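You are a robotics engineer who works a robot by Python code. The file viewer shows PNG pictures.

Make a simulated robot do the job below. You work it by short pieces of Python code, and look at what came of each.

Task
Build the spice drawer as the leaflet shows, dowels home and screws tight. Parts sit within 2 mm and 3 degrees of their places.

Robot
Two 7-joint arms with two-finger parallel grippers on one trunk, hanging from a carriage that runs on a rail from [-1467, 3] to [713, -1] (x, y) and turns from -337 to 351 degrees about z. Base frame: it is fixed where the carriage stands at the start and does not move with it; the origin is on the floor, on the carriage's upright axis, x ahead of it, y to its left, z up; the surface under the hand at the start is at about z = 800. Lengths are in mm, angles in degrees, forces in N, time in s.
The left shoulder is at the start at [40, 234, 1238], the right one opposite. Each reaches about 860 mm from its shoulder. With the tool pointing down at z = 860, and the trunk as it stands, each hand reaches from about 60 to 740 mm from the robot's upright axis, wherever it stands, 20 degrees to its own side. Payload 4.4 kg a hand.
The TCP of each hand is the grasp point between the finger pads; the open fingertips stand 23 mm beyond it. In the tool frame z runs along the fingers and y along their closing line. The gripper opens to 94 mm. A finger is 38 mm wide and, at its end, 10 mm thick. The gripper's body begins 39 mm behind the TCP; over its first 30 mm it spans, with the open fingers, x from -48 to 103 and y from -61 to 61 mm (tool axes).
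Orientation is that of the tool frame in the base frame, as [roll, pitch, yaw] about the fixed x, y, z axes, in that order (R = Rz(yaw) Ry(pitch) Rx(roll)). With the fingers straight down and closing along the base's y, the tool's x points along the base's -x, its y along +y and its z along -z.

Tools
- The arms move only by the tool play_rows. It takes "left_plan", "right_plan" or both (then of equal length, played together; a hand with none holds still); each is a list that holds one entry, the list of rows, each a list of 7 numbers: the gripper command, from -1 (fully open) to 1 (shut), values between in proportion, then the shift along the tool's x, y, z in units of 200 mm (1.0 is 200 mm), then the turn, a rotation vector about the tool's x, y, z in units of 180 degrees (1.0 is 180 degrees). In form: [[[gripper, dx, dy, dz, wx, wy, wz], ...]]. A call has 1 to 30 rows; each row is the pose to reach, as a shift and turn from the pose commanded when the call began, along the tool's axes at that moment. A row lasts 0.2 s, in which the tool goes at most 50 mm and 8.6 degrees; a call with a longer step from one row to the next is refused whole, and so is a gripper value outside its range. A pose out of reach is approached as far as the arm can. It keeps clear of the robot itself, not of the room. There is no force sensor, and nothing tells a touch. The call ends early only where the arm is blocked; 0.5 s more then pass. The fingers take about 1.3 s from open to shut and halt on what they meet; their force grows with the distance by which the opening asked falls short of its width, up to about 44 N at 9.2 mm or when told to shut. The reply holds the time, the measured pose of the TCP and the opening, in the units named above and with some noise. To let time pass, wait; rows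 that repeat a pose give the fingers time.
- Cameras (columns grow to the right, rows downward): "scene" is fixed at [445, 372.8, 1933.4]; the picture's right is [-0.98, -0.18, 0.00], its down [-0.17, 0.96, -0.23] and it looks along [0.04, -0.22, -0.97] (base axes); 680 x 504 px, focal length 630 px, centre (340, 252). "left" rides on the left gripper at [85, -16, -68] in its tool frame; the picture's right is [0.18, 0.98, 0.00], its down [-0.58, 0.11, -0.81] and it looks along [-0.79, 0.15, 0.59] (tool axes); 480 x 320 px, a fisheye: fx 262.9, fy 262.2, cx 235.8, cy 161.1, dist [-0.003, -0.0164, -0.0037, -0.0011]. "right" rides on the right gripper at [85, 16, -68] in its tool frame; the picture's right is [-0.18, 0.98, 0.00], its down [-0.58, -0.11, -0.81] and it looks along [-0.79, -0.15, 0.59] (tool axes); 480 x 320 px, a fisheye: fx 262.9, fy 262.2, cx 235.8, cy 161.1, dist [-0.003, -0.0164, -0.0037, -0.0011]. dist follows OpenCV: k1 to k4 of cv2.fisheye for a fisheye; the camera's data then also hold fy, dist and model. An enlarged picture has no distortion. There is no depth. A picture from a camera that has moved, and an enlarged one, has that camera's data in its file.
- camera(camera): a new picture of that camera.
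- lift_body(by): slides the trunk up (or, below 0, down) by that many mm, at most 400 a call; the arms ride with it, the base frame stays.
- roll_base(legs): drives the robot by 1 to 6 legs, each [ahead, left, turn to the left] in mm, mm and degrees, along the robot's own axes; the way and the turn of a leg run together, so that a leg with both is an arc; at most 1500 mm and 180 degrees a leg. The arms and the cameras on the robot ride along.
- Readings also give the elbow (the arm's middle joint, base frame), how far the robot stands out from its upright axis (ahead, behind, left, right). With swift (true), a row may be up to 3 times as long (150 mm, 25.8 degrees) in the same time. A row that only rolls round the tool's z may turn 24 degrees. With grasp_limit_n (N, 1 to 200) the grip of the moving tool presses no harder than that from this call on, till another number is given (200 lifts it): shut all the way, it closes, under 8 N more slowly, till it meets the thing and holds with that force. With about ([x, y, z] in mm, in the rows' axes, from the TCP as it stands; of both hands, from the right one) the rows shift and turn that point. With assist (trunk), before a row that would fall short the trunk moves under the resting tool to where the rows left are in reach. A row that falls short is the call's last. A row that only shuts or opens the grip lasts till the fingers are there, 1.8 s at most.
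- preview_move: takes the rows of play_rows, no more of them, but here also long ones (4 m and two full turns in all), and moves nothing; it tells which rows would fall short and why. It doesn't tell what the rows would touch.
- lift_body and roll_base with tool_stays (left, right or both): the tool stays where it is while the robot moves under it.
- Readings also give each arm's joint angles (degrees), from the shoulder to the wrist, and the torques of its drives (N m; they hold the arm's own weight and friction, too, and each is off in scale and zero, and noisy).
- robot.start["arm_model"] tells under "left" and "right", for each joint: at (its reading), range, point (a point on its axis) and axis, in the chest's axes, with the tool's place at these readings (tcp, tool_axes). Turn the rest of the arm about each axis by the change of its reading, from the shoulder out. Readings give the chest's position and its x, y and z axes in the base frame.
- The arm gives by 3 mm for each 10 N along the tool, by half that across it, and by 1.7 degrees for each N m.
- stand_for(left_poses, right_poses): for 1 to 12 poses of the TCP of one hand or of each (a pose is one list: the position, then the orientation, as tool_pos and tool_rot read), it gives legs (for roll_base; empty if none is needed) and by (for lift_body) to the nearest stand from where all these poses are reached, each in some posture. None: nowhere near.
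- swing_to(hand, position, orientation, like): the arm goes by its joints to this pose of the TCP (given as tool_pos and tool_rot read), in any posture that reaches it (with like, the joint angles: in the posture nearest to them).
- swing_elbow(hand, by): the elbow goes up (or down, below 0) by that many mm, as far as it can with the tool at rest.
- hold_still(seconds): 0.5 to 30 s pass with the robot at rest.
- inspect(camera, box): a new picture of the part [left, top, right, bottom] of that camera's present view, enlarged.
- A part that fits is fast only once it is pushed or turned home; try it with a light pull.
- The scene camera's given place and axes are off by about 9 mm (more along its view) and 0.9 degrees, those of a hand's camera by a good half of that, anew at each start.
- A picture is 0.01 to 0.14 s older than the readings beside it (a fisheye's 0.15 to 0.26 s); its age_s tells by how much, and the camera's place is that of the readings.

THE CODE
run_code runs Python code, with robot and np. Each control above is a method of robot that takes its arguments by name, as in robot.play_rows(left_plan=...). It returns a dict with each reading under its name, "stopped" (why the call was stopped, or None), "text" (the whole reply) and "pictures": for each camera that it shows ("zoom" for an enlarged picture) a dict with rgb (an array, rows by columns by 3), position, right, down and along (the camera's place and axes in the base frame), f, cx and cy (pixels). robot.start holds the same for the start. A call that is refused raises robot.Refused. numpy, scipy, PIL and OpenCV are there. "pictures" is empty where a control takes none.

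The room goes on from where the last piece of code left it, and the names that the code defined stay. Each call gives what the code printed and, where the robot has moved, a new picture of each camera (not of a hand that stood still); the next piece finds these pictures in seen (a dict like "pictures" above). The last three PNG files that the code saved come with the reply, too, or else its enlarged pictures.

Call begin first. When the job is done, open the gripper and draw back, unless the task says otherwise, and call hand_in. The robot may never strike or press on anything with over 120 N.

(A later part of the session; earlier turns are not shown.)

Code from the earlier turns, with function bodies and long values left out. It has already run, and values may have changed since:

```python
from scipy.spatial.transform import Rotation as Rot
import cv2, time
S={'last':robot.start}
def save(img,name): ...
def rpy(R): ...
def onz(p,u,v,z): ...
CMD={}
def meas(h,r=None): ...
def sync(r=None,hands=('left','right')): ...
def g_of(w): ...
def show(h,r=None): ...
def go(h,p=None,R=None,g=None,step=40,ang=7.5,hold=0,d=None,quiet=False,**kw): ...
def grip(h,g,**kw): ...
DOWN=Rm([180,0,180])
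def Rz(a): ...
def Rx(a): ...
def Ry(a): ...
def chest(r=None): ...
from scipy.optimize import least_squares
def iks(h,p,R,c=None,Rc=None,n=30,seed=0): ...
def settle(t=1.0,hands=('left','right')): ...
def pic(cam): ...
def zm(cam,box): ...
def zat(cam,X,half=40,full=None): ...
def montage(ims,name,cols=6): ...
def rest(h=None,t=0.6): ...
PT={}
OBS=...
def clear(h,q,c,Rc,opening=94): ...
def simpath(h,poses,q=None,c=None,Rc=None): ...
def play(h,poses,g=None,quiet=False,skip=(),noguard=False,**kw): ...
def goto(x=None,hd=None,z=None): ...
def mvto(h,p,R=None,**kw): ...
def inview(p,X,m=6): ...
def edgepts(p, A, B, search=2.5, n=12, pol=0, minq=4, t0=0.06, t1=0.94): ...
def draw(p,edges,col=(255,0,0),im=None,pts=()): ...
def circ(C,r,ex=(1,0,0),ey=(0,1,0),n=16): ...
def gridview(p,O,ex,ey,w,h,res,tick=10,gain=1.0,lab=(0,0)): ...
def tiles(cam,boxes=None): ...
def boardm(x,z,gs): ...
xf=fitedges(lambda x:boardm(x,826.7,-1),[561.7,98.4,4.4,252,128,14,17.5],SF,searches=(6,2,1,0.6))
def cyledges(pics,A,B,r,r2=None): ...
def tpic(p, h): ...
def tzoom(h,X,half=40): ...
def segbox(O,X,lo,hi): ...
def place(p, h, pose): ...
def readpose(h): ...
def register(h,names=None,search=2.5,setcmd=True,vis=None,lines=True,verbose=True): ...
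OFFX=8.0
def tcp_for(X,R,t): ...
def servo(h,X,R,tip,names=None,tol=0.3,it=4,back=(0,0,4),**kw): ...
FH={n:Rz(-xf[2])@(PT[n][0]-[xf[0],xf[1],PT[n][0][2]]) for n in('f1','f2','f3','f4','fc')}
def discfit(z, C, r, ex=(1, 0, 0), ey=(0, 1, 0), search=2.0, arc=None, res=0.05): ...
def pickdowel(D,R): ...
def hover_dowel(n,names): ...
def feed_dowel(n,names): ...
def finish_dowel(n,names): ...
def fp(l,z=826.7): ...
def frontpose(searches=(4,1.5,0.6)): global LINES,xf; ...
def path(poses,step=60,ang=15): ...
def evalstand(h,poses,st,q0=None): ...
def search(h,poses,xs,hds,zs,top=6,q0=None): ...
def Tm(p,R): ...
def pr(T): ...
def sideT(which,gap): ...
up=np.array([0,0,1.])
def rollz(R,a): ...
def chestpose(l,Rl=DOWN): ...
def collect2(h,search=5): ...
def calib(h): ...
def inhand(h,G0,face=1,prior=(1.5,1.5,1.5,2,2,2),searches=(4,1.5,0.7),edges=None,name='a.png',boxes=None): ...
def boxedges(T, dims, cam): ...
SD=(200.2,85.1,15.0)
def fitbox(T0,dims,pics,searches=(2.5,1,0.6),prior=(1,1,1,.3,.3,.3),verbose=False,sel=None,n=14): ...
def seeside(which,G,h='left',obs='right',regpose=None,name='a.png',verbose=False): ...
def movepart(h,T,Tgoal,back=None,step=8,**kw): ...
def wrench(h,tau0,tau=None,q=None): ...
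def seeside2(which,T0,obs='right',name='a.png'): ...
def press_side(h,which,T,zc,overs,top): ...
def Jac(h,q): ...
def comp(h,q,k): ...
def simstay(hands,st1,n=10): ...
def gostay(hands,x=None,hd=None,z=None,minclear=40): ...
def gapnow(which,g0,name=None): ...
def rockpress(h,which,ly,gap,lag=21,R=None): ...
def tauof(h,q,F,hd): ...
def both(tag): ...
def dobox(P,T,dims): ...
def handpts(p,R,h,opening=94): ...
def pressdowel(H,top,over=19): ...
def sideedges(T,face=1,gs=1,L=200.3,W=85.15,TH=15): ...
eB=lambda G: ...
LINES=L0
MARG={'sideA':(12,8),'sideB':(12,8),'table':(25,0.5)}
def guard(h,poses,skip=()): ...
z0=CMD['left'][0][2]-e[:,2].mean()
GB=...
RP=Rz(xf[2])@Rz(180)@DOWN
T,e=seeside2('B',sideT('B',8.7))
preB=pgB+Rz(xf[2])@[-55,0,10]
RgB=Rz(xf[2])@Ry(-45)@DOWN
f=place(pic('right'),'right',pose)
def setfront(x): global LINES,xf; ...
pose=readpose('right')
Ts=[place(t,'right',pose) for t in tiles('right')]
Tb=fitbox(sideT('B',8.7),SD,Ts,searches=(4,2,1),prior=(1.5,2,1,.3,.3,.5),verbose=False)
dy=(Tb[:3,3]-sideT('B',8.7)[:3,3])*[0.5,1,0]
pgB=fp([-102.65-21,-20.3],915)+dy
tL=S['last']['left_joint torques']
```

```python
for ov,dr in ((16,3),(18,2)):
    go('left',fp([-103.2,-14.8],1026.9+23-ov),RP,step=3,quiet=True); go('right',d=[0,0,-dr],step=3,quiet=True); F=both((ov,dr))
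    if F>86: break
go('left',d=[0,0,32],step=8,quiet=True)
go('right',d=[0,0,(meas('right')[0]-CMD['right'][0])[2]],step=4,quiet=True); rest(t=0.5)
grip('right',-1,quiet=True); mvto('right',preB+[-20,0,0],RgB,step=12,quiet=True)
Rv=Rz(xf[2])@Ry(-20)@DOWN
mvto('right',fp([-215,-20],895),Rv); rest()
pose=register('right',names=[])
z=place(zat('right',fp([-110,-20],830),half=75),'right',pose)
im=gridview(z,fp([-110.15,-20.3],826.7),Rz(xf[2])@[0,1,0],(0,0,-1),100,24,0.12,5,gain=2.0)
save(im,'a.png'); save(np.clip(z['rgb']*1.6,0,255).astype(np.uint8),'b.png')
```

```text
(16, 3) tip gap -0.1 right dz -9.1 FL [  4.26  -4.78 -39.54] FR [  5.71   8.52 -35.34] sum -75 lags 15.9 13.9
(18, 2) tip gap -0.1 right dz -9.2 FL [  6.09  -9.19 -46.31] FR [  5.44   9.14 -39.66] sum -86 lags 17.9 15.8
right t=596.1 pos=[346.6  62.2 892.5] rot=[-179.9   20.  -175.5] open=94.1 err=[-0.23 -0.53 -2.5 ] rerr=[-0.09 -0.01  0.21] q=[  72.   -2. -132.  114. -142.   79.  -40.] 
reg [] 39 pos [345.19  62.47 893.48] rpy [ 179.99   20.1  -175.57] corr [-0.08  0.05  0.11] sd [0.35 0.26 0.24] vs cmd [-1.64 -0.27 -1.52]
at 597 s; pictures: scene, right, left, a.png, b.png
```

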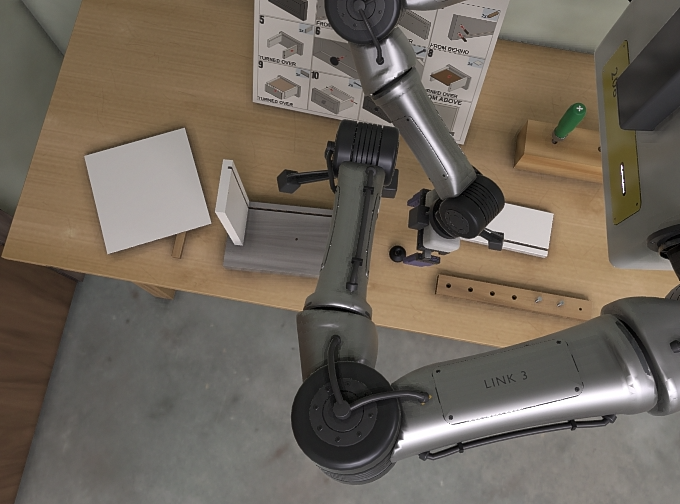

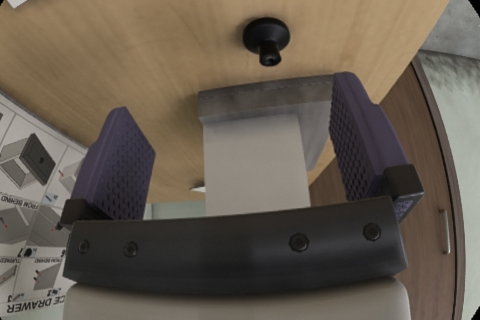

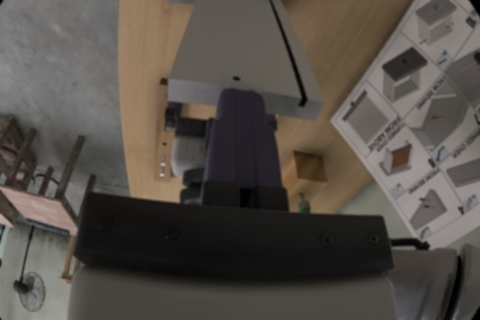

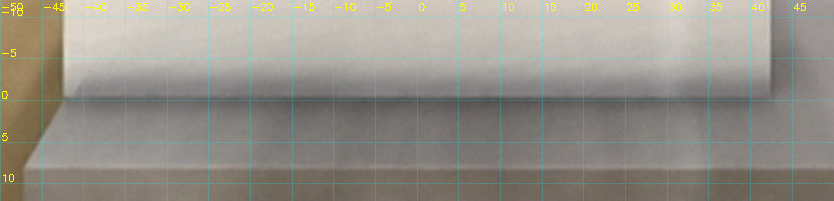

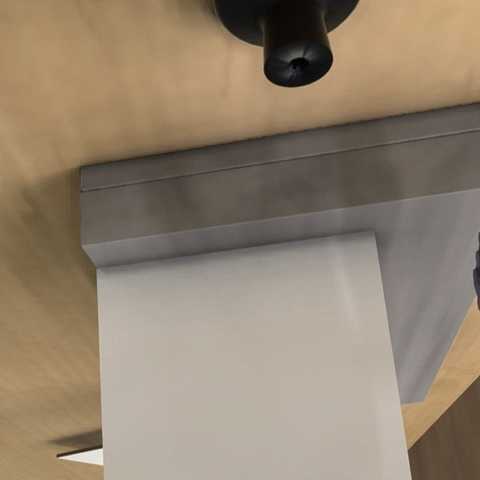

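```python
zk=place(zat('right',[372.4,87.4,813],half=40),'right',pose)
v=np.array([372.4,87.4,813])-zk['position']; v[2]=0; v/=np.linalg.norm(v); ex=np.cross(v,up)
zk2=dict(zk); zk2['rgb']=np.clip(zk['rgb']*2.0,0,255).astype(np.uint8)
C=discfit(zk,[372.4,87.4,826.2],7.0); print(C)
E=circ(C,7,n=32)+circ(C,2,n=16)+circ([C[0],C[1],806],16,n=32)
zf=place(zat('right',fp([-126,-40],812),half=40),'right',pose)
g=gridview(zf,fp([-126.1,-40],813),Rz(xf[2])@[0,1,0],(0,0,-1),50,36,0.1,2,gain=2.0,lab=(0,-813))
montage([draw(zk2,E),g],'a.png')
OBS['sideB']=lambda P:dobox(P,sideT('B',0),SD)
mvto('left',CMD['left'][0]+[0,0,50],RP,skip=('sideB',),quiet=True)
mvto('left',[430,330,1130],Rz(-110)@DOWN,g=-1)
mvto('right',[320,60,1000],Rz(10)@DOWN)
rest(); frontpose()
sd=zm('scene',[510,90,650,195]); save(sd['rgb'],'b.png')
for n,(u,v) in dict(gh=(218,246),yh=(440,285)).items(): print(n,[onz(sd,u,v,z) for z in(850,860)])
for n,(u,v) in dict(gt=(338,89),yt=(601,140)).items(): print(n,[onz(sd,u,v,z) for z in(980,1000)])
```

```text
[371.8  87.6 826.2]
left t=600.4 pos=[ 431.9  329.1 1130. ] rot=[179.9   0.2  69.8] open=94.2 err=[ 1.9 -0.9  0. ] rerr=[-0.22 -0.03 -0.2 ] q=[  90.   63. -102.  128.   83.  -81.  -53.] 
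right t=601.5 pos=[ 318.2   59.7 1003.1] rot=[-180.    -0.4 -169.9] open=94.1 err=[-1.8 -0.3  3.1] rerr=[-0.07  0.39  0.1 ] q=[  81.    4. -119.  124. -115.   71.  -55.] 
fit [560.32  98.72   4.33] n [12, 6, 15, 12, 15] med [0.03, 0.03, 0.02, 0.09, 0.01]
gh [array([ 119.5 , -168.14,  850.  ]), array([ 122.47, -163.12,  860.  ])]
yh [array([  32.64, -167.6 ,  850.  ]), array([  36.41, -162.59,  860.  ])]
gt [array([ 122.48, -169.27,  980.  ]), array([ 129.15, -157.85, 1000.  ])]
yt [array([  30.59, -166.7 ,  980.  ]), array([  39.19, -155.33, 1000.  ])]
at 602 s; pictures: scene, right, left, a.png, b.png
```

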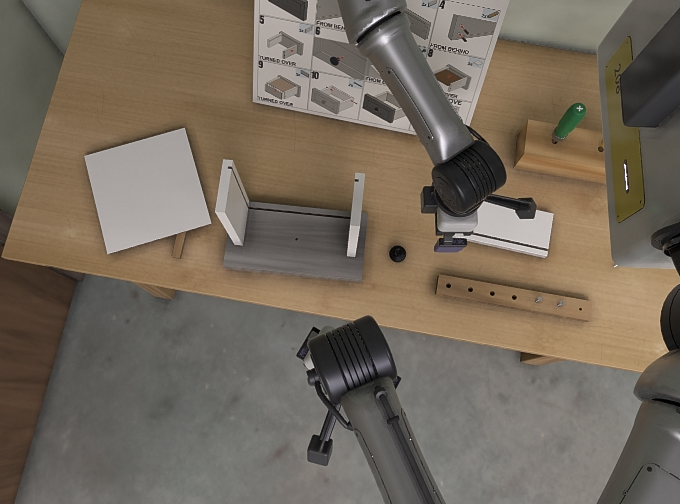

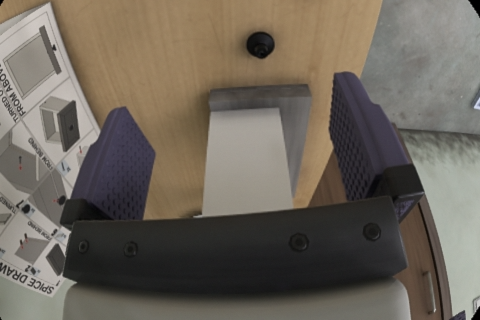

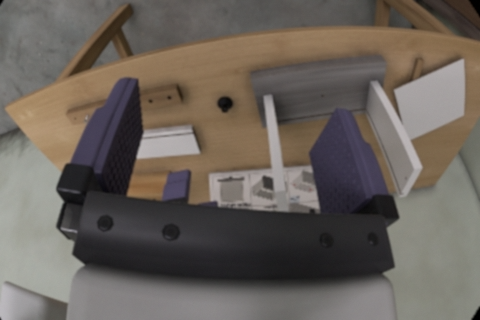

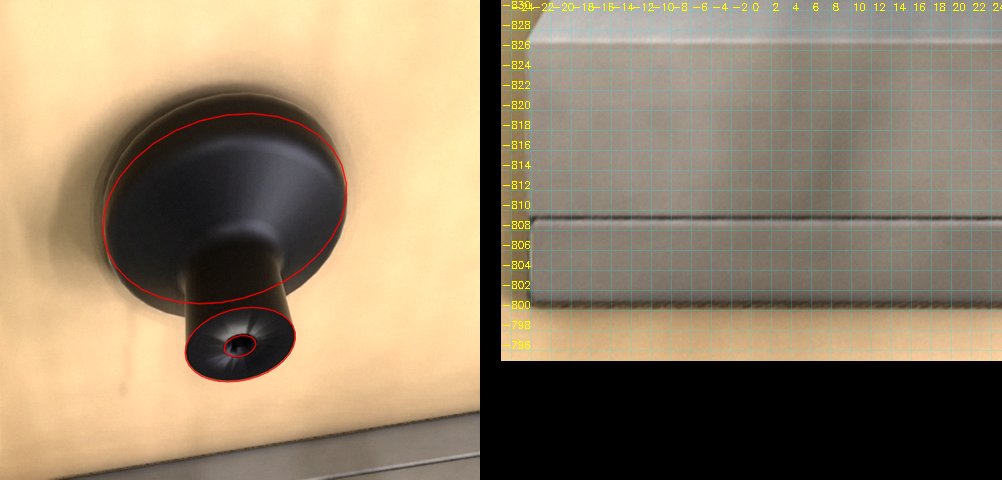

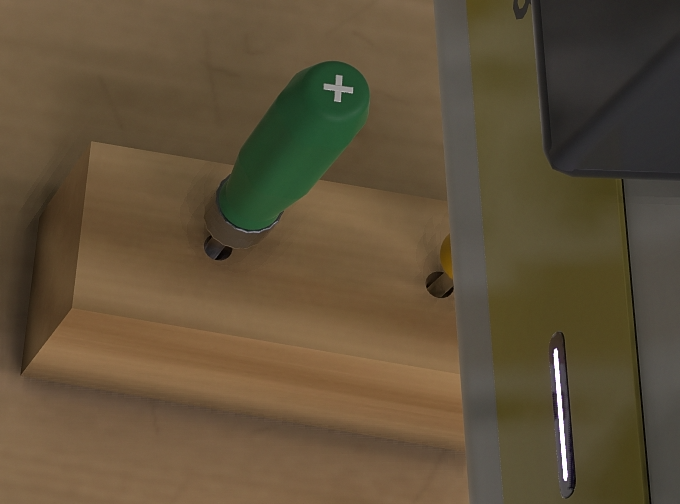

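```python
SAV={k:OBS.pop(k) for k in('sideA','sideB')}
RH=np.array([[0,0,1.],[1,0,0],[0,-1,0]]).T   # tool x up, y along +x ... z toward -y
RH=np.c_[[0,0,1.],np.cross([0,-1,0],[0,0,1.]),[0,-1,0]]; print(RH,np.linalg.det(RH))
t0=time.time()
for K,side in [((540,-62),-1),((540,-62),1),((480,100),-1),((480,100),1)]:
    res=[]
    ph=np.array([K[0]+side*102.65,K[1]+5,915.])
    pg_=np.array([560+side*102.65,105,898.])
    for x in (-100,0,100,200):
        for hd in (0,15,30):
            for z in (1300,1400):
                a=evalstand('left',[(pg_+[0,60,0],RH),(pg_,RH),(ph+[0,0,15],RH),(ph,RH)],(x,hd,z),q0=[40,50,-60,110,0,-60,0])
                if not a: continue
                b=evalstand('right',[(np.array([K[0],K[1],1090.]),DOWN),(np.array([K[0],K[1],1000.]),DOWN)],(x,hd,z),q0=[80,15,-110,110,-110,70,-60])
                if b: res.append((min(a[0],b[0]),(x,hd,z),a[1:5],b[1:4]))
    res.sort(key=lambda t:-t[0]); print(K,side)
    for r_ in res[:3]: print('  ',r_)
OBS.update(SAV); print(time.time()-t0)
```

```text
[[ 0. -1.  0.]
 [ 0.  0. -1.]
 [ 1.  0.  0.]] 1.0
(540, -62) -1
   (np.float64(1.0), (-100, 0, 1300), (1, 51, array([  59.,   30., -109.,   50., -163.,  -73.,   45.]), array([  59.,   15., -106.,   58., -160.,  -49.,   42.])), (34, 48, array([  92.,   13., -102.,   64.,  -83.,   80., -129.])))
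   (np.float64(0.7), (0, 0, 1400), (1, 51, array([  47.,   31., -109.,   51., -163.,  -72.,   32.]), array([  47.,   15., -106.,   59., -160.,  -48.,   29.])), (35, 3, array([  86.,   20., -109.,   88.,  -93.,   70., -111.])))
   (np.float64(-2.7), (0, 0, 1300), (1, 51, array([  58.,   43., -110.,   77., -163.,  -59.,   35.]), array([  55.,   24., -104.,   83., -157.,  -34.,   30.])), (37, -11, array([  94.,   22., -104.,   92.,  -86.,   78., -111.])))
(540, -62) 1
   (np.float64(-2.7), (200, 15, 1400), (1, 51, array([  47.,    1., -118.,   10., -163.,  -92.,   42.]), array([  49.,   -6., -116.,   37., -161.,  -60.,   37.])), (8, -11, array([  86.,   40., -118.,  136., -115.,   72.,  -64.])))
   (np.float64(-6.3), (200, 15, 1300), (1, 51, array([  63.,   22., -117.,   61., -163.,  -67.,   41.]), array([  60.,    5., -113.,   68., -159.,  -43.,   38.])), (2, -25, array([  97.,   42., -108.,  142.,  -98.,   78.,  -65.])))
   (np.float64(-6.8), (200, 0, 1400), (1, 51, array([  47.,   30., -109.,   49., -163.,  -73.,   33.]), array([  47.,   14., -106.,   58., -160.,  -49.,   29.])), (18, -27, array([  86.,   24., -114.,  126., -108.,   72.,  -75.])))
(480, 100) -1
   (np.float64(1.0), (-100, 0, 1300), (1, 54, array([  59.,   30., -109.,   50., -163.,  -73.,   45.]), array([  59.,   38., -108.,   78., -162.,  -53.,   37.])), (16, 108, array([  90.,   -4., -100.,   60.,  -85.,   82., -116.])))
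   (np.float64(1.0), (0, 0, 1300), (1, 54, array([  58.,   43., -110.,   77., -163.,  -59.,   35.]), array([  54.,   47., -109.,   97., -161.,  -43.,   26.])), (23, 108, array([  92.,    2., -100.,   86.,  -87.,   80.,  -96.])))
   (np.float64(1.0), (0, 0, 1400), (1, 54, array([  47.,   31., -109.,   51., -163.,  -72.,   32.]), array([  45.,   37., -108.,   76., -162.,  -54.,   23.])), (20, 108, array([  83.,   -0., -106.,   81.,  -94.,   73.,  -97.])))
(480, 100) 1
   (np.float64(1.0), (100, 0, 1300), (1, 54, array([  59.,   29., -109.,   48., -163.,  -74.,   45.]), array([  59.,   38., -108.,   77., -162.,  -53.,   37.])), (24, 108, array([  92.,    2., -100.,  104.,  -90.,   80.,  -78.])))
   (np.float64(1.0), (200, 0, 1300), (1, 54, array([  58.,   43., -110.,   76., -163.,  -60.,   35.]), array([  54.,   46., -109.,   96., -161.,  -43.,   27.])), (20, 108, array([ 90.,  -2., -99., 118., -94.,  82., -60.])))
   (np.float64(1.0), (200, 0, 1400), (1, 54, array([  47.,   30., -109.,   49., -163.,  -73.,   33.]), array([  45.,   37., -108.,   75., -162.,  -55.,   24.])), (19, 108, array([  81.,   -2., -109.,  113., -106.,   77.,  -61.])))
11.7672119140625
at 602 s; pictures: none, as the robot has not moved
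```

```python
mvto('right',[330,100,1000],Rz(10)@DOWN,quiet=True)
goto(hd=25); goto(x=-290,z=1380)
RS=Rz(0)@DOWN
grip('right',g_of(20),quiet=True)
KS=np.array([-27.6,38.1,828.5])
mvto('right',[0,70,930],RS,quiet=True)
mvto('right',tcp_for(KS,RS,[OFFX,0,16+22]),RS); rest()
P=readpose('right'); CMD['right']=P
z=place(tzoom('right',[OFFX,0,50],30),'right',P)
def screwE(z,Hd,ax=(0,0,-1),L=25,hh=3.2,rh=4,r=2):
    ax=np.array(ax,float); ex=np.cross(ax,[0.1,1,0.05]); ex/=np.linalg.norm(ex); ey=np.cross(ax,ex)
    return circ(Hd,3.2,ex,ey)+circ(Hd+ax*hh,rh,ex,ey)+circ(Hd+ax*(hh+L),1.7,ex,ey)+[e[:2] for e in cyledges([z],Hd+ax*hh,Hd+ax*(hh+L),r)]
montage([z['rgb'],draw(z,screwE(z,KS))],'a.png')
```

```text
stand [75.9, -2.6, 25.0] [76.4, 0.5, 1353.8]
stand [-291.4, 3.3, 25.3] [-293.4, 0.7, 1378.4]
right t=615.8 pos=[-17.2  40.7 867.7] rot=[179.7   0.2 179.7] open=20.3 err=[2.4 2.6 1.2] rerr=[ 0.3 -0.2 -0.3] q=[  64.   21. -129.  113. -137.   62.  -41.]
at 616 s; pictures: scene, right, left, a.png
```

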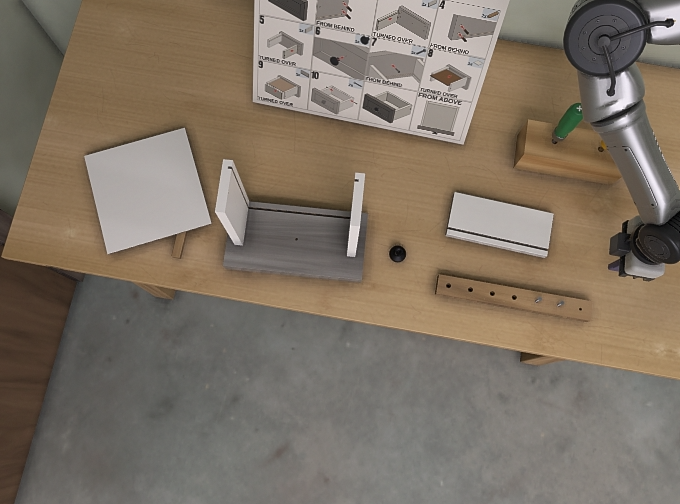

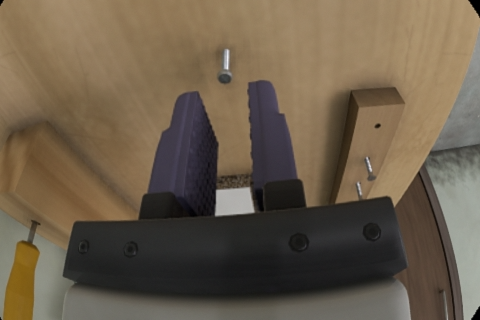

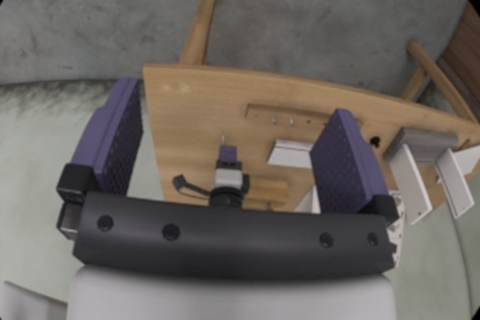

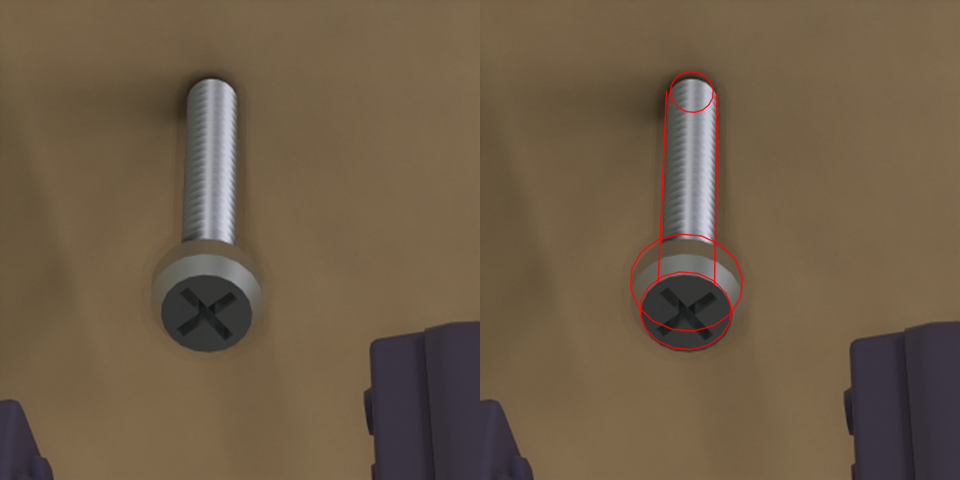

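```python
def center_on(h,C,r,tgt,R,pre=(8,0),tol=0.3,half=30,it=5):
    # bring a level disc at C (room) to the place tgt in the tool frame
    C=np.array(C,float); tgt=np.array(tgt,float); k=0
    while True:
        P=readpose(h); t0=P[1].T@(C-P[0]); z=place(tzoom(h,t0+[0,0,8],half),h,P); C=discfit(z,C,r,search=2.5); t=P[1].T@(C-P[0]); print('in tool',t)
        lift=pre[min(k,len(pre)-1)]
        if k>=len(pre) and (abs(t[1]-tgt[1])<tol and abs(t[0]-tgt[0])<1.5 and abs(t[2]-tgt[2])<1.3 or k>=len(pre)+it): return t,z,C
        CMD[h]=P; goal=tcp_for(C+[0,0,lift],R,tgt)
        if k>=len(pre): play(h,[(goal+[0,0,3],R),(goal,R)],quiet=True)
        else: go(h,goal,R,step=8,quiet=True)
        rest(t=0.5); k+=1
t,z,C=center_on('right',KS,3.2,[OFFX,-0.3,15],RS)
za=tpic(tzoom('right',[OFFX,0,29],36),'right')
if abs(t[1]+0.3)<0.45:
    grip('right',1.0,grasp_limit_n=20); rest('right')
    zb=tpic(tzoom('right',[OFFX,0,29],36),'right')
    go('right',d=[0,0,35],step=10); rest()
    zc=tpic(tzoom('right',[OFFX,0,29],36),'right')
    montage([draw(k,screwE(k,t,(0,0,1))) for k in (za,zb,zc)],'a.png')
```

```text
in tool [10.38 -1.75 39.94]
in tool [ 7.63  0.44 22.43]
in tool [ 8.21 -0.5  13.98]
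right t=620.4 pos=[-19.8  38.5 842.8] rot=[ 179.8    0.1 -179.8] open=6.8 err=[ 0.85  0.3  -0.7 ] rerr=[ 0.2 -0.1  0.2] q=[  60.   21. -127.  109. -139.   62.  -45.] 
right t=621.0 pos=[-20.5  38.9 841.5] rot=[ 179.8    0.1 -179.8] open=6.8 err=[ 0.15  0.7  -2.  ] rerr=[ 0.2 -0.1  0.2] q=[  60.   21. -127.  109. -139.   62.  -45.] 
right t=622.2 pos=[-22.4  37.4 877.7] rot=[ 179.8    0.1 -179.8] open=6.8 err=[-1.75 -0.8  -0.8 ] rerr=[ 0.2 -0.1  0.2] q=[  62.   23. -126.  115. -137.   65.  -43.]
at 623 s; pictures: scene, right, a.png
```

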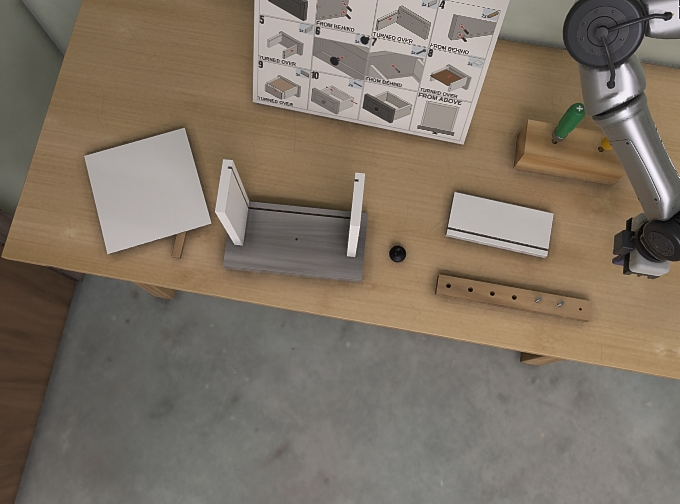

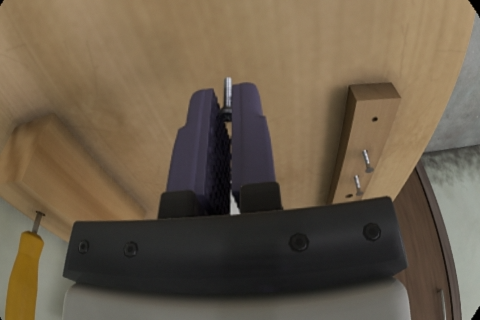

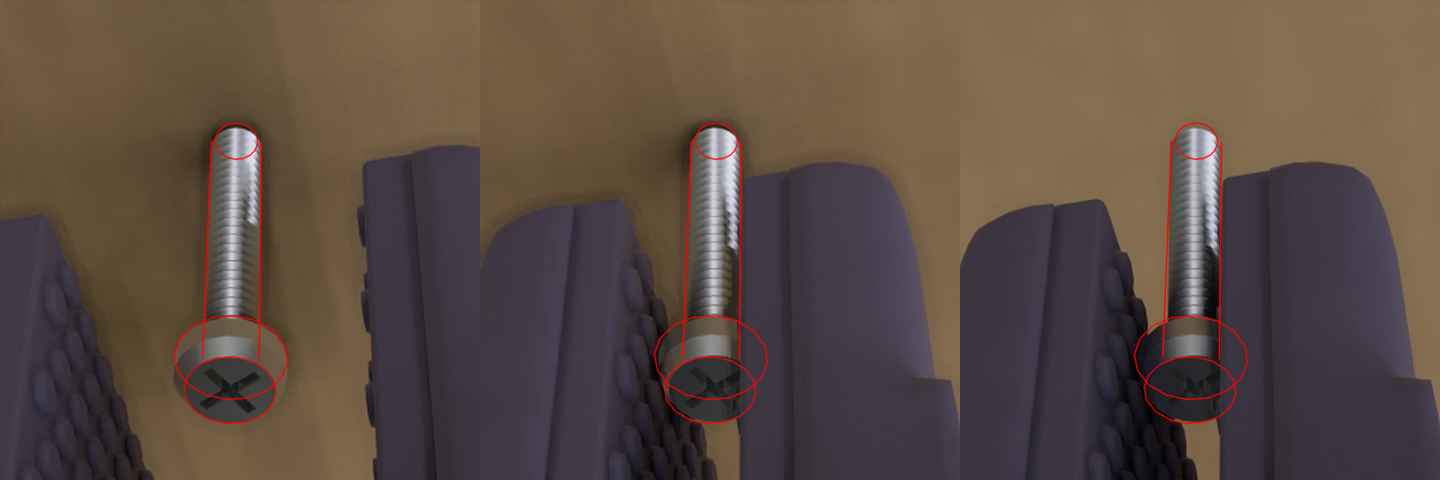

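```python
TIP=np.array([8.2,-0.4,42.1])
mvto('right',[20,90,1000],RS,quiet=True)
mvto('right',[110,150,1110],Rz(-50)@DOWN,quiet=True)
goto(x=150,hd=28,z=1420); frontpose()
RC=Rz(xf[2]-90)@DOWN; H=PT['fc'][0]
mvto('right',tcp_for(H+[0,0,250],RC,TIP),RC)
mvto('right',tcp_for(H+[0,0,40],RC,TIP),RC,step=25); rest()
def innerlines():
    return [(fp([s*95.15,-60]),fp([s*95.15,20]),0) for s in(-1,1)]+[(fp([-90,-62.79]),fp([90,-62.79]),0),(fp([-90,-48.27]),fp([90,-48.27]),0)]
LINES=innerlines()[2:]
pose=register('right',names=['fc'],vis='a.png')
pose=servo('right',H+[0,0,9],RC,TIP,names=['fc'],tol=0.6,it=2)
z=place(tzoom('right',[OFFX,0,44],24),'right',pose)
save(draw(z,circ(H,2.5)+circ(pose[0]+pose[1]@TIP,1.5)),'b.png')
```

```text
stand [156.6, 1.1, 27.3] [155.7, -0.0, 1419.7]
fit [560.27  98.72   4.33] n [6, 6, 11, 12, 7] med [0.08, 0.05, 0.01, 0.05, 0.01]
right t=634.9 pos=[ 561.4   88.9 1119.1] rot=[180.    0.2  94.2] open=6.8 err=[ 0.02 -1.92  0.3 ] rerr=[-0.2  -0.01 -0.13] q=[  79.   35. -102.  120. -107.   79.   21.] 
right t=637.2 pos=[563.2  92.6 907.2] rot=[-179.9    0.3   94.2] open=6.8 err=[ 1.82  1.78 -1.6 ] rerr=[-0.31  0.08 -0.13] q=[  61.   26. -111.   95. -123.   62.   15.] 
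reg ['fc'] 31 pos [562.11  92.8  908.78] rpy [-179.99    0.24   94.15] corr [-0.67  0.29  0.92] sd [0.12 0.16 0.31] vs cmd [ 0.73  1.98 -0.02]
servo err [-1.28 -0.63  0.05] rot [0.24 0.03 0.35]
servo err [0.19 0.76 0.02] rot [ 0.33  0.06 -0.15]
at 641 s; pictures: scene, right, left, a.png, b.png
```

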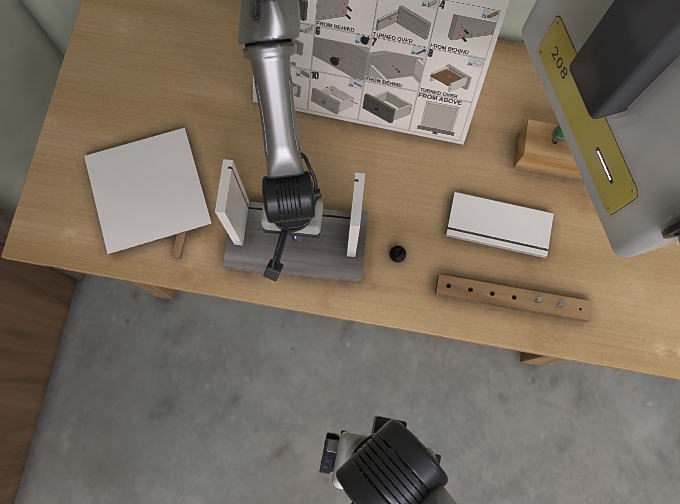

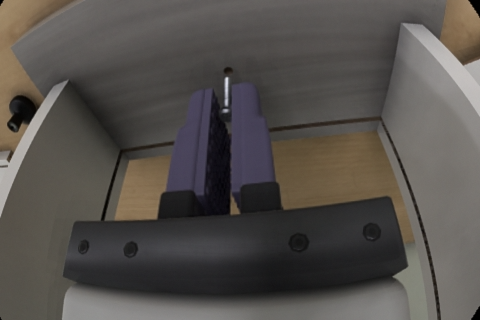

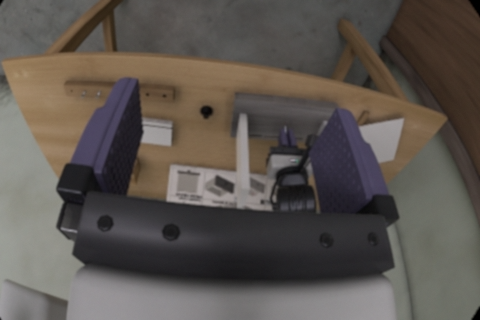

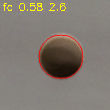

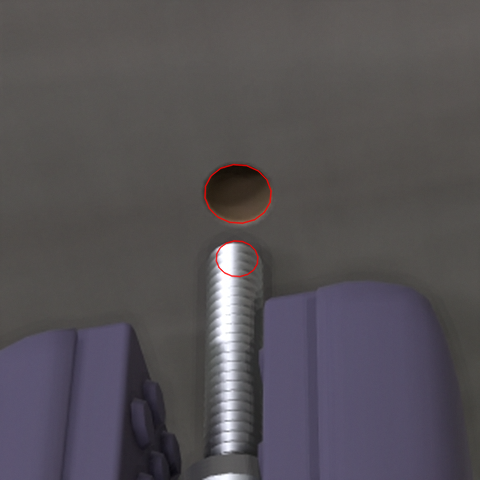

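```python
TIP=np.array([8.2,-0.7,42.1]); LINES=innerlines()
pose=servo('right',H+[0,0,1.8],RC,TIP,names=['fc'],tol=0.4,it=5,back=(0,0,2.5))
def look_tip(pose):
    z=place(tzoom('right',[OFFX,0,30],30),'right',pose); return draw(z,circ(H,2.5)+circ(pose[0]+pose[1]@TIP,1.5)+circ(pose[0]+pose[1]@(TIP-[0,0,28.1]),3.2))
ims=[look_tip(pose)]
e=pose[0]+pose[1]@TIP-H
go('right',d=[-e[0],-e[1],-1.6-e[2]],step=1.5,quiet=True); rest()
pose=register('right',names=[],setcmd=False); print(pose[0]+pose[1]@TIP-H); ims.append(look_tip(pose)); montage(ims,'a.png')
```

```text
servo err [-0.   -1.37 -1.1 ] rot [-0.27 -0.42  0.03]
servo err [0.97 0.56 0.28] rot [-0.23  0.03 -0.22]
servo err [-0.3   0.21  0.37] rot [0.14 0.59 0.3 ]
reg [] 63 pos [561.45  89.96 867.34] rpy [-179.49   -0.22   94.66] corr [-0.04 -0.77 -0.32] sd [0.17 0.17 0.07] vs cmd [-0.7  -0.79  0.18]
[-0.66 -0.76 -1.42]
at 646 s; pictures: scene, right, a.png
```

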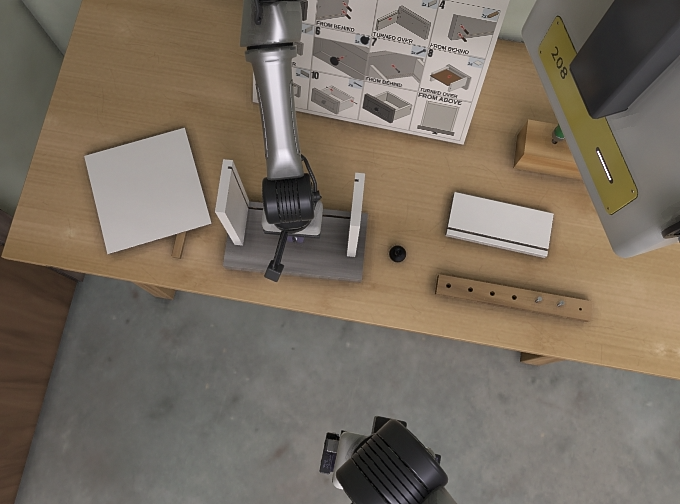

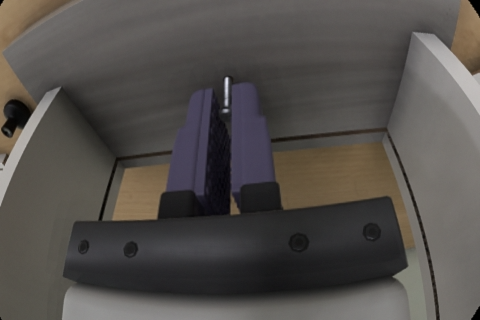

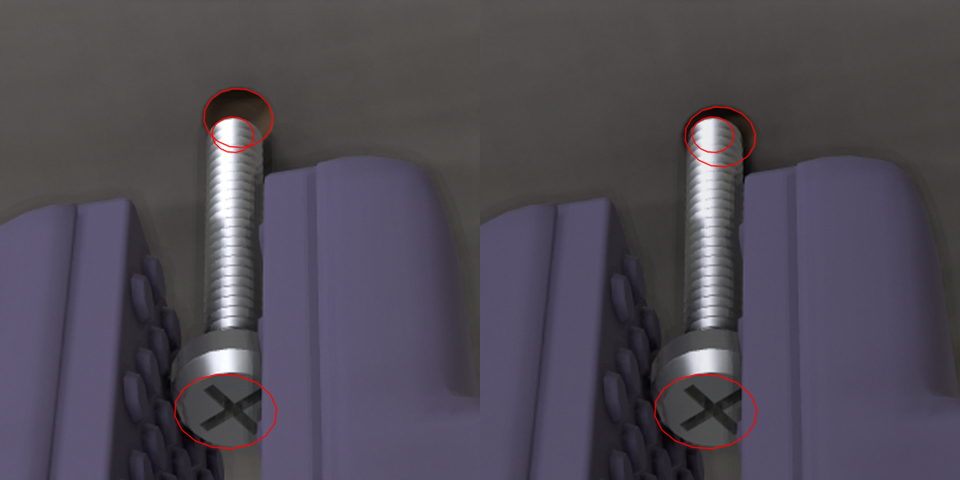

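```python
ims=[]
go('right',d=[0.5,0.5,-3.5],step=1.5,quiet=True); rest()
pose=register('right',names=[],setcmd=False); e=pose[0]+pose[1]@TIP-H; print(e); ims.append(look_tip(pose))
zc=tpic(tzoom('right',[OFFX,0,29],36),'right'); hd_=discfit(zc,TIP-[0,0,28.1],3.2,search=2.5,arc=(-170,10)); print('head in tool',hd_)
if np.linalg.norm(hd_-(TIP-[0,0,28.1]))<1.0:
    go('right',d=[-e[0]*.5,-e[1]*.5,-16.5-e[2]],step=2,quiet=True); rest()
    pose=register('right',names=[],setcmd=False); print(pose[0]+pose[1]@TIP-H); ims.append(look_tip(pose))
montage(ims,'a.png')
```

```text
reg [] 56 pos [563.02  89.62 862.51] rpy [-179.47   -0.15   94.65] corr [ 0.71 -1.03 -1.35] sd [0.17 0.2  0.08] vs cmd [ 0.37 -1.63 -1.15]
[ 0.9  -1.15 -6.26]
head in tool [ 8.3   0.05 14.  ]
reg [] 54 pos [562.75  90.23 852.35] rpy [-179.53   -0.09   94.69] corr [ 0.81 -2.13 -1.5 ] sd [0.16 0.18 0.06] vs cmd [ 0.55 -1.59 -1.07]
[  0.67  -0.58 -16.43]
at 649 s; pictures: scene, right, a.png
```

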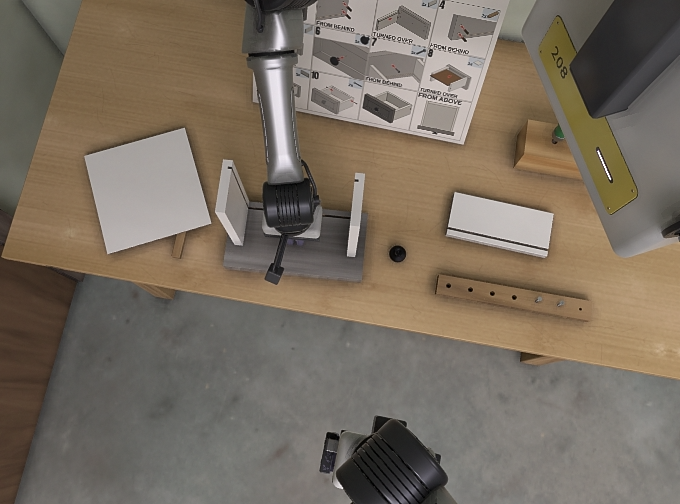

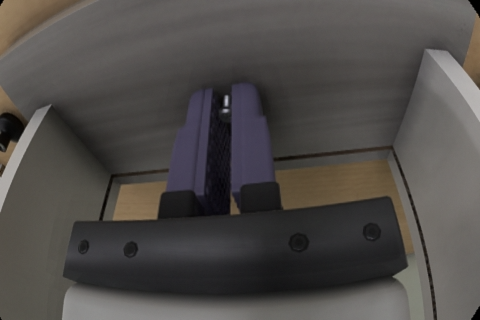

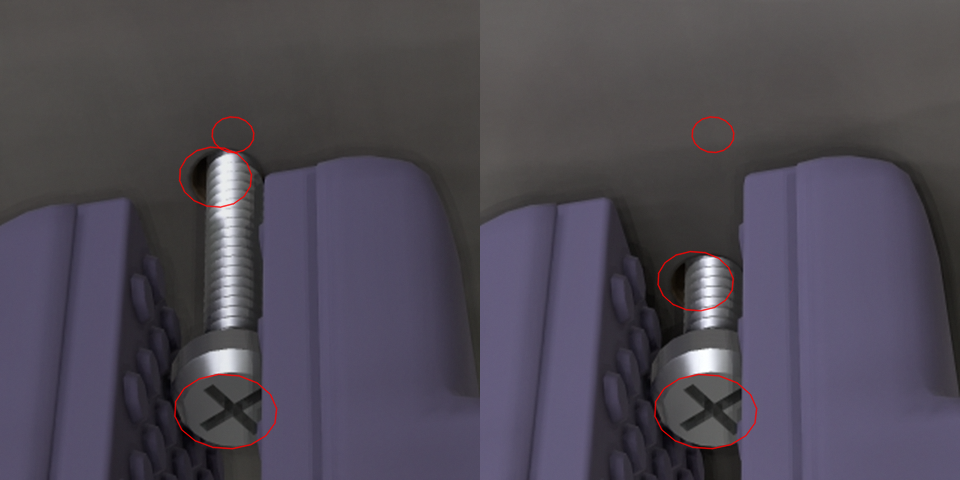

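```python
grip('right',g_of(24),grasp_limit_n=200,quiet=True); go('right',d=[0,0,25],step=10,quiet=True); rest()
pose=register('right',names=[])
z=place(zat('right',H,half=22),'right',pose); save(draw(z,circ(H+[0,0,3.1],3.2)),'a.png')
mvto('right',tcp_for(H+[0,0,250],RC,TIP),RC,step=30,quiet=True)
PT.pop('fc')
mvto('right',[330,60,1110],Rz(-30)@DOWN,quiet=True); mvto('right',[300,40,1010],Rz(0)@DOWN); rest(); frontpose()
def best_ik(h,p,R,c=None,Rc=None,n=14,obs=True,seed=0):
    if c is None: c,Rc=chest()
    out=[]
    for m,q,el in iks(h,p,R,c,Rc,n=n,seed=seed):
        w=clear(h,q,c,Rc); cl=min(v[0]-MARG.get(k,(25,12))[0] for k,v in w.items())
        out.append((round(min(m,cl/2,30)),round(m),round(cl),np.round(q),np.round(el)))
    out.sort(key=lambda t:-t[0]); return out
RH=np.c_[[0,0,1.],[-1,0,0],[0,-1,0]]
for tilt in (0,15,30):
    Rh=Rz(xf[2])@Rx(tilt)@RH
    print(tilt,Rh[:,2]); 
    for o in best_ik('left',fp([-102.65,-2],905),Rh)[:3]: print('  ',o)
print(S['last']['left_joint angles'])
```

```text
reg [] 62 pos [562.08  92.24 877.9 ] rpy [-179.93   -0.2    94.61] corr [-0.51 -0.12  0.04] sd [0.17 0.16 0.07] vs cmd [-0.12  0.42 -0.52]
right t=657.4 pos=[ 299.2   40.2 1011.5] rot=[-179.9    0.1 -179.6] open=23.5 err=[-0.8  0.2  1.5] rerr=[-0.1 -0.1  0.4] q=[  69.    4. -132.  133. -136.   78.  -10.] 
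fit [560.32  98.92   4.32] n [13, 6, 15, 12, 15] med [0.04, 0.03, 0.03, 0.04, 0.01]
0 [ 0.08 -1.    0.  ]
   (14, 37, 29, array([  22.,   14.,  -69.,   63.,  -46.,   65., -122.]), array([ 191.,  351., 1083.]))
   (1, 1, 29, array([  57.,    3., -146.,   63., -136.,  -64.,   12.]), array([ 351.,  365., 1196.]))
   (1, 1, 29, array([  49.,   11., -123.,   63., -163.,  -57.,   26.]), array([ 301.,  391., 1162.]))
15 [ 0.07 -0.96 -0.26]
   (30, 40, 62, array([  22.,   17.,  -67.,   74.,  -66.,   55., -105.]), array([ 177.,  368., 1086.]))
   (5, 5, 62, array([  -1.,  -18.,    1.,   74.,   51., -103.,   69.]), array([ 162.,  135., 1065.]))
   (2, 2, 62, array([  63.,    5., -145.,   74., -137.,  -44.,   12.]), array([ 364.,  388., 1229.]))
30 [ 0.07 -0.86 -0.5 ]
   (23, 40, 46, array([ 20.,  17., -63.,  83., -92.,  56., -84.]), array([ 166.,  366., 1082.]))
   (1, 1, 46, array([  63.,   11., -134.,   83., -163.,  -21.,   32.]), array([ 349.,  417., 1235.]))
[91.0, 63.3, -102.2, 128.0, 83.4, -80.7, -53.1]
at 658 s; pictures: scene, right, a.png
```

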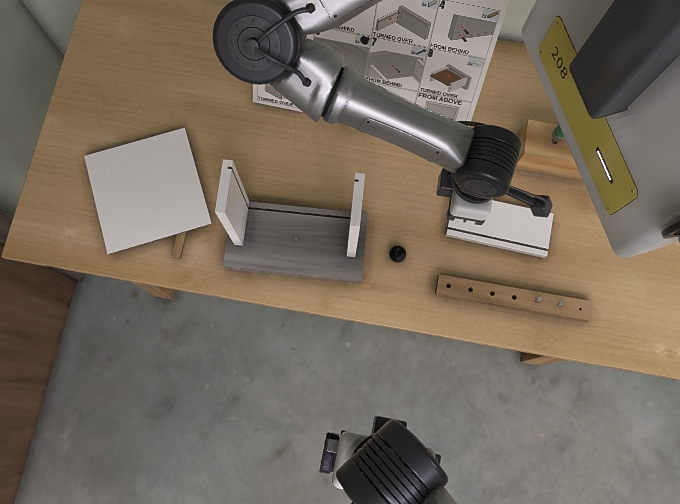

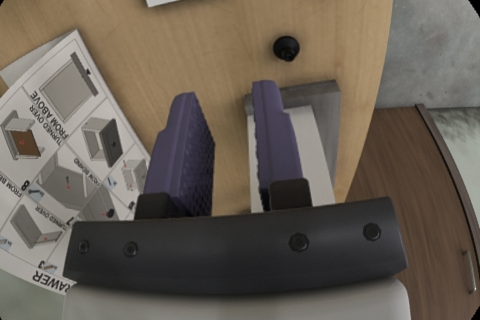

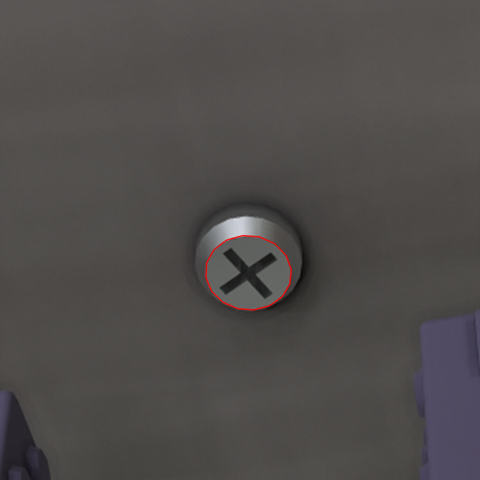

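```python
Rh=Rz(xf[2])@Rx(10)@RH
ph=fp([-102.65,0.5],900); preh=ph+Rz(xf[2])@[0,90,15]
def swing(h,p,R,like):
    r=robot.swing_to(hand=h,position=[float(v) for v in p],orientation=[float(v) for v in rpy(R)],like=[float(v) for v in like]); S['last']=r
    if r['stopped']: print(r['text'])
    settle(0.8,(h,)); show(h)
print(meas('left')[0],rpy(meas('left')[1]))
far=ph+Rz(xf[2])@[0,230,80]
for via in ([(np.array([480,450,1100.]),Rz(-90)@DOWN),(far,Rh),(preh,Rh),(ph,Rh)],):
    print(simpath('left',path([meas('left')]+via)))
mvto('left',[480,450,1100],Rz(-90)@DOWN,g=g_of(45)); mvto('left',far,Rh); print(S['last']['left_elbow'])
mvto('left',preh,Rh,step=25); rest()
pose=readpose('left'); f=place(pic('left'),'left',pose)
save(draw(f,boxedges(sideT('B',0),SD,f['position'])+boardm(xf,826.7,-1)[:5]),'a.png')
```

```text
[ 382.   428.1 1199.7] [179.9   0.1  89. ]
(array([  49.04,   14.73, -118.39,   69.34,    4.77,   44.47, -146.14]), np.float64(0.1649640341396146), np.float64(15.762759565825178), np.float64(14.142048060779846), {'wall': array([570.6 , 463.51]), 'leaflet': array([351.64, 227.7 ]), 'drivers': array([432.1 , 323.48]), 'cab': array([641.92, 639.  ]), 'table': array([75.89, 59.52]), 'sideA': array([183.14, 137.35]), 'sideB': array([79.79, 10.93])})
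left t=659.8 pos=[ 481.3  450.7 1100.8] rot=[179.9  -0.2  90.1] open=44.9 err=[1.3 0.7 0.8] rerr=[ 0.2 -0.1  0.1] q=[  81.   48. -104.  104.   78.  -71.  -59.] 
left t=665.1 pos=[440.1 321.2 979.8] rot=[179.1 -80.4 -85.2] open=44.9 err=[-0.5   0.17 -0.2 ] rerr=[-0.41  0.12 -0.41] q=[  63.   37. -121.   74.    1.   65. -141.] 
[233.1, 533.8, 1261.9]
left t=666.9 pos=[451.4 180.5 915.6] rot=[-178.9  -80.   -86.6] open=44.9 err=[ 0.25 -0.93  0.6 ] rerr=[ 0.01 -0.19  0.16] q=[  53.   24. -119.   72.    3.   52. -145.]
at 667 s; pictures: scene, left, a.png
```

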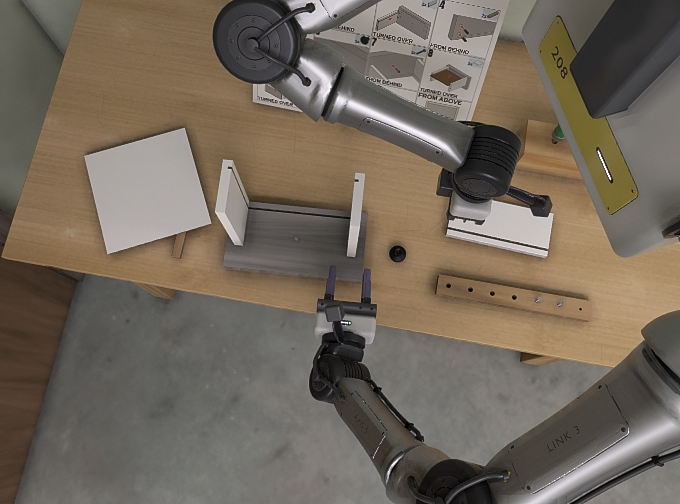

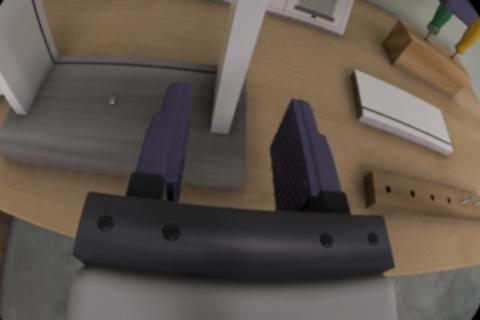

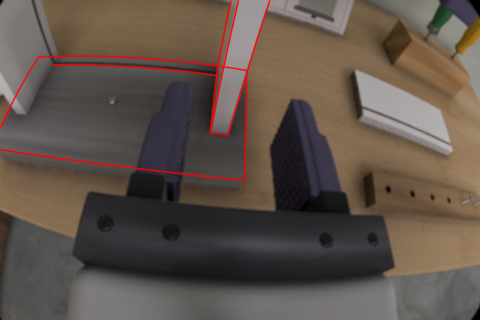

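```python
def TFnow(): return Tm([xf[0],xf[1],826.7],Rz(xf[2]))
LA=np.linalg.inv(TFnow())@sideT('A',0); LB=np.linalg.inv(TFnow())@sideT('B',0)
LFr=Tm([0,0,-13.25],np.eye(3)); FD=(252.2,125.6,26.5)
PARTS=[(LFr,FD),(LA,SD),(LB,SD)]
def asm_edges(T,cam,parts=None):
    E=[]
    for L,d in (parts or PARTS): E+=boxedges(T@L,d,cam)
    E.append((T[:3,3]+T[:3,:3]@[-94,-48.27,0],T[:3,3]+T[:3,:3]@[94,-48.27,0],0))
    return E
def hidden(T,cam,X,parts=None):
    bad=np.zeros(X.shape[:-1],bool)
    for L,d in (parts or PARTS):
        M=np.linalg.inv(T@L); h_=np.array(d)/2-0.4
        bad|=segbox(M[:3,:3]@cam+M[:3,3],X@M[:3,:3].T+M[:3,3],-h_,h_)
    return bad
def vis_edges(T,cam,parts=None,seg=22):
    out=[]
    for a,b,_ in asm_edges(T,cam,parts):
        n=max(1,int(np.linalg.norm(b-a)/seg)); P=np.linspace(a,b,n+1)
        hid=hidden(T,cam,P,parts)|False
        for i in range(n):
            if not(hid[i] or hid[i+1]): out.append((P[i],P[i+1],0))
    return out
def fitasm(T0,pics,searches=(4,1.5,0.7),prior=(3,3,3,1,1,1),parts=None,verbose=True,minq=10):
    T=T0.copy(); x=np.zeros(6); prior=np.array(prior,float)
    def Tx(x):
        T=T0.copy(); T[:3,3]+=x[:3]; T[:3,:3]=Rot.from_rotvec(np.radians(x[3:])).as_matrix()@T0[:3,:3]; return T
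    for s in searches:
        T=Tx(x); Ti=np.linalg.inv(T); A=[];B=[];O=[];D=[]
        for p in pics:
            for a,b,_ in vis_edges(T,p['position'],parts):
                if not inview(p,(a+b)/2,-40): continue
                for o,d in edgepts(p,a,b,search=s,n=2,minq=minq,t0=0.27,t1=0.73):
                    A.append(Ti[:3,:3]@a+Ti[:3,3]);B.append(Ti[:3,:3]@b+Ti[:3,3]);O.append(o);D.append(d)
        A,B,O,D=map(np.array,(A,B,O,D))
        def res(x):
            T=Tx(x); a=A@T[:3,:3].T+T[:3,3]; e=(B-A)@T[:3,:3].T; N=np.cross(e,D); N/=np.linalg.norm(N,axis=1)[:,None]
            return np.r_[((O-a)*N).sum(1)/0.2,x/prior]
        so=least_squares(res,x+1e-3*(np.abs(x).max()<1e-6)*0,loss='cauchy',f_scale=max(0.8,s/0.2/4),x_scale=1.0); x=so.x
    r=np.abs(so.fun[:-6])*0.2
    if verbose: print('asm fit',x,'n',len(r),'inl',int((r<0.25).sum()),'sd',np.sqrt(np.diag(np.linalg.inv(so.jac.T@so.jac))))
    return Tx(x)
def scenetiles(T,pts=((-85,0,0),(85,0,0),(-102,-20,190),(102,-20,190)),half=56):
    f=pic('scene'); return [zat('scene',T[:3,3]+T[:3,:3]@np.array(l,float),half=half,full=f) for l in pts]
def showasm(T,p,parts=None): return draw(p,vis_edges(T,p['position'],parts))
I4=(np.zeros(3),np.eye(3))
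CMD['left']=readpose('left'); go('left',ph+Rz(xf[2])@[0,40,3],Rh,step=20,quiet=True,skip=('sideB',)); rest(t=0.5); CMD['left']=readpose('left'); go('left',ph,Rh,step=12,skip=('sideB',)); rest(t=0.5)
grip('left',1.0,skip=('sideB',)); rest()
TF=fitasm(TFnow(),scenetiles(TFnow()),prior=(3,3,.2,.1,.1,1))
GF=np.linalg.inv(Tm(*readpose('left')))@TF
GF=fitasm(GF,[place(t,'left',I4) for t in tiles('left')],prior=(1,1,1,.3,.3,.3))
OBS.pop('sideA');OBS.pop('sideB')
tL=S['last']['left_joint torques']
go('left',d=[0,0,16],step=4); rest(t=0.8); print(wrench('left',tL))
G2=fitasm(GF,[place(t,'left',I4) for t in tiles('left')],searches=(6,3,1.5,0.7),prior=(2,2,2,2,2,2))
TF=Tm(*readpose('left'))@G2; print(TF[:3,3],rpy(TF[:3,:3]))
save(showasm(G2,place(pic('left'),'left',I4)),'a.png')
```

```text
left t=670.2 pos=[459.8  91.4 897.5] rot=[178.2 -79.9 -83.7] open=44.9 err=[ 1.87 -0.28 -2.5 ] rerr=[0.07 0.32 0.21] q=[  48.   15. -117.   69.    4.   45. -145.] 
left t=671.6 pos=[458.5  91.7 897. ] rot=[179.3 -79.8 -84.9] open=14.7 err=[ 0.57  0.02 -3.  ] rerr=[0.19 0.14 0.09] q=[  48.   15. -118.   69.    3.   45. -145.] 
asm fit [1.01 0.45 0.22 0.07 0.01 0.22] n 275 inl 254 sd [0.06 0.06 0.21 0.02 0.02 0.02]
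asm fit [ 2.09  1.55 -0.88 -0.34 -0.92 -0.35] n 88 inl 82 sd [0.36 0.14 0.28 0.08 0.16 0.09]
left t=674.0 pos=[458.3  93.2 914.5] rot=[174.3 -80.  -79.9] open=14.8 err=[ 0.37  1.52 -1.5 ] rerr=[-0.12  0.98  0.17] q=[  50.   16. -117.   73.    3.   43. -143.] 
(array([-3.05, -1.51, 13.21]), array([ 0.69, -1.11,  0.75]), array([-0.1 ,  0.04,  0.07, -0.01, -0.01,  0.  ,  0.  ]))
asm fit [-0.9   0.48  0.37  0.1   0.1  -0.33] n 87 inl 80 sd [0.37 0.14 0.28 0.09 0.19 0.09]
[557.77 100.04 843.74] [0.7  1.26 4.77]
at 675 s; pictures: scene, left, a.png
```

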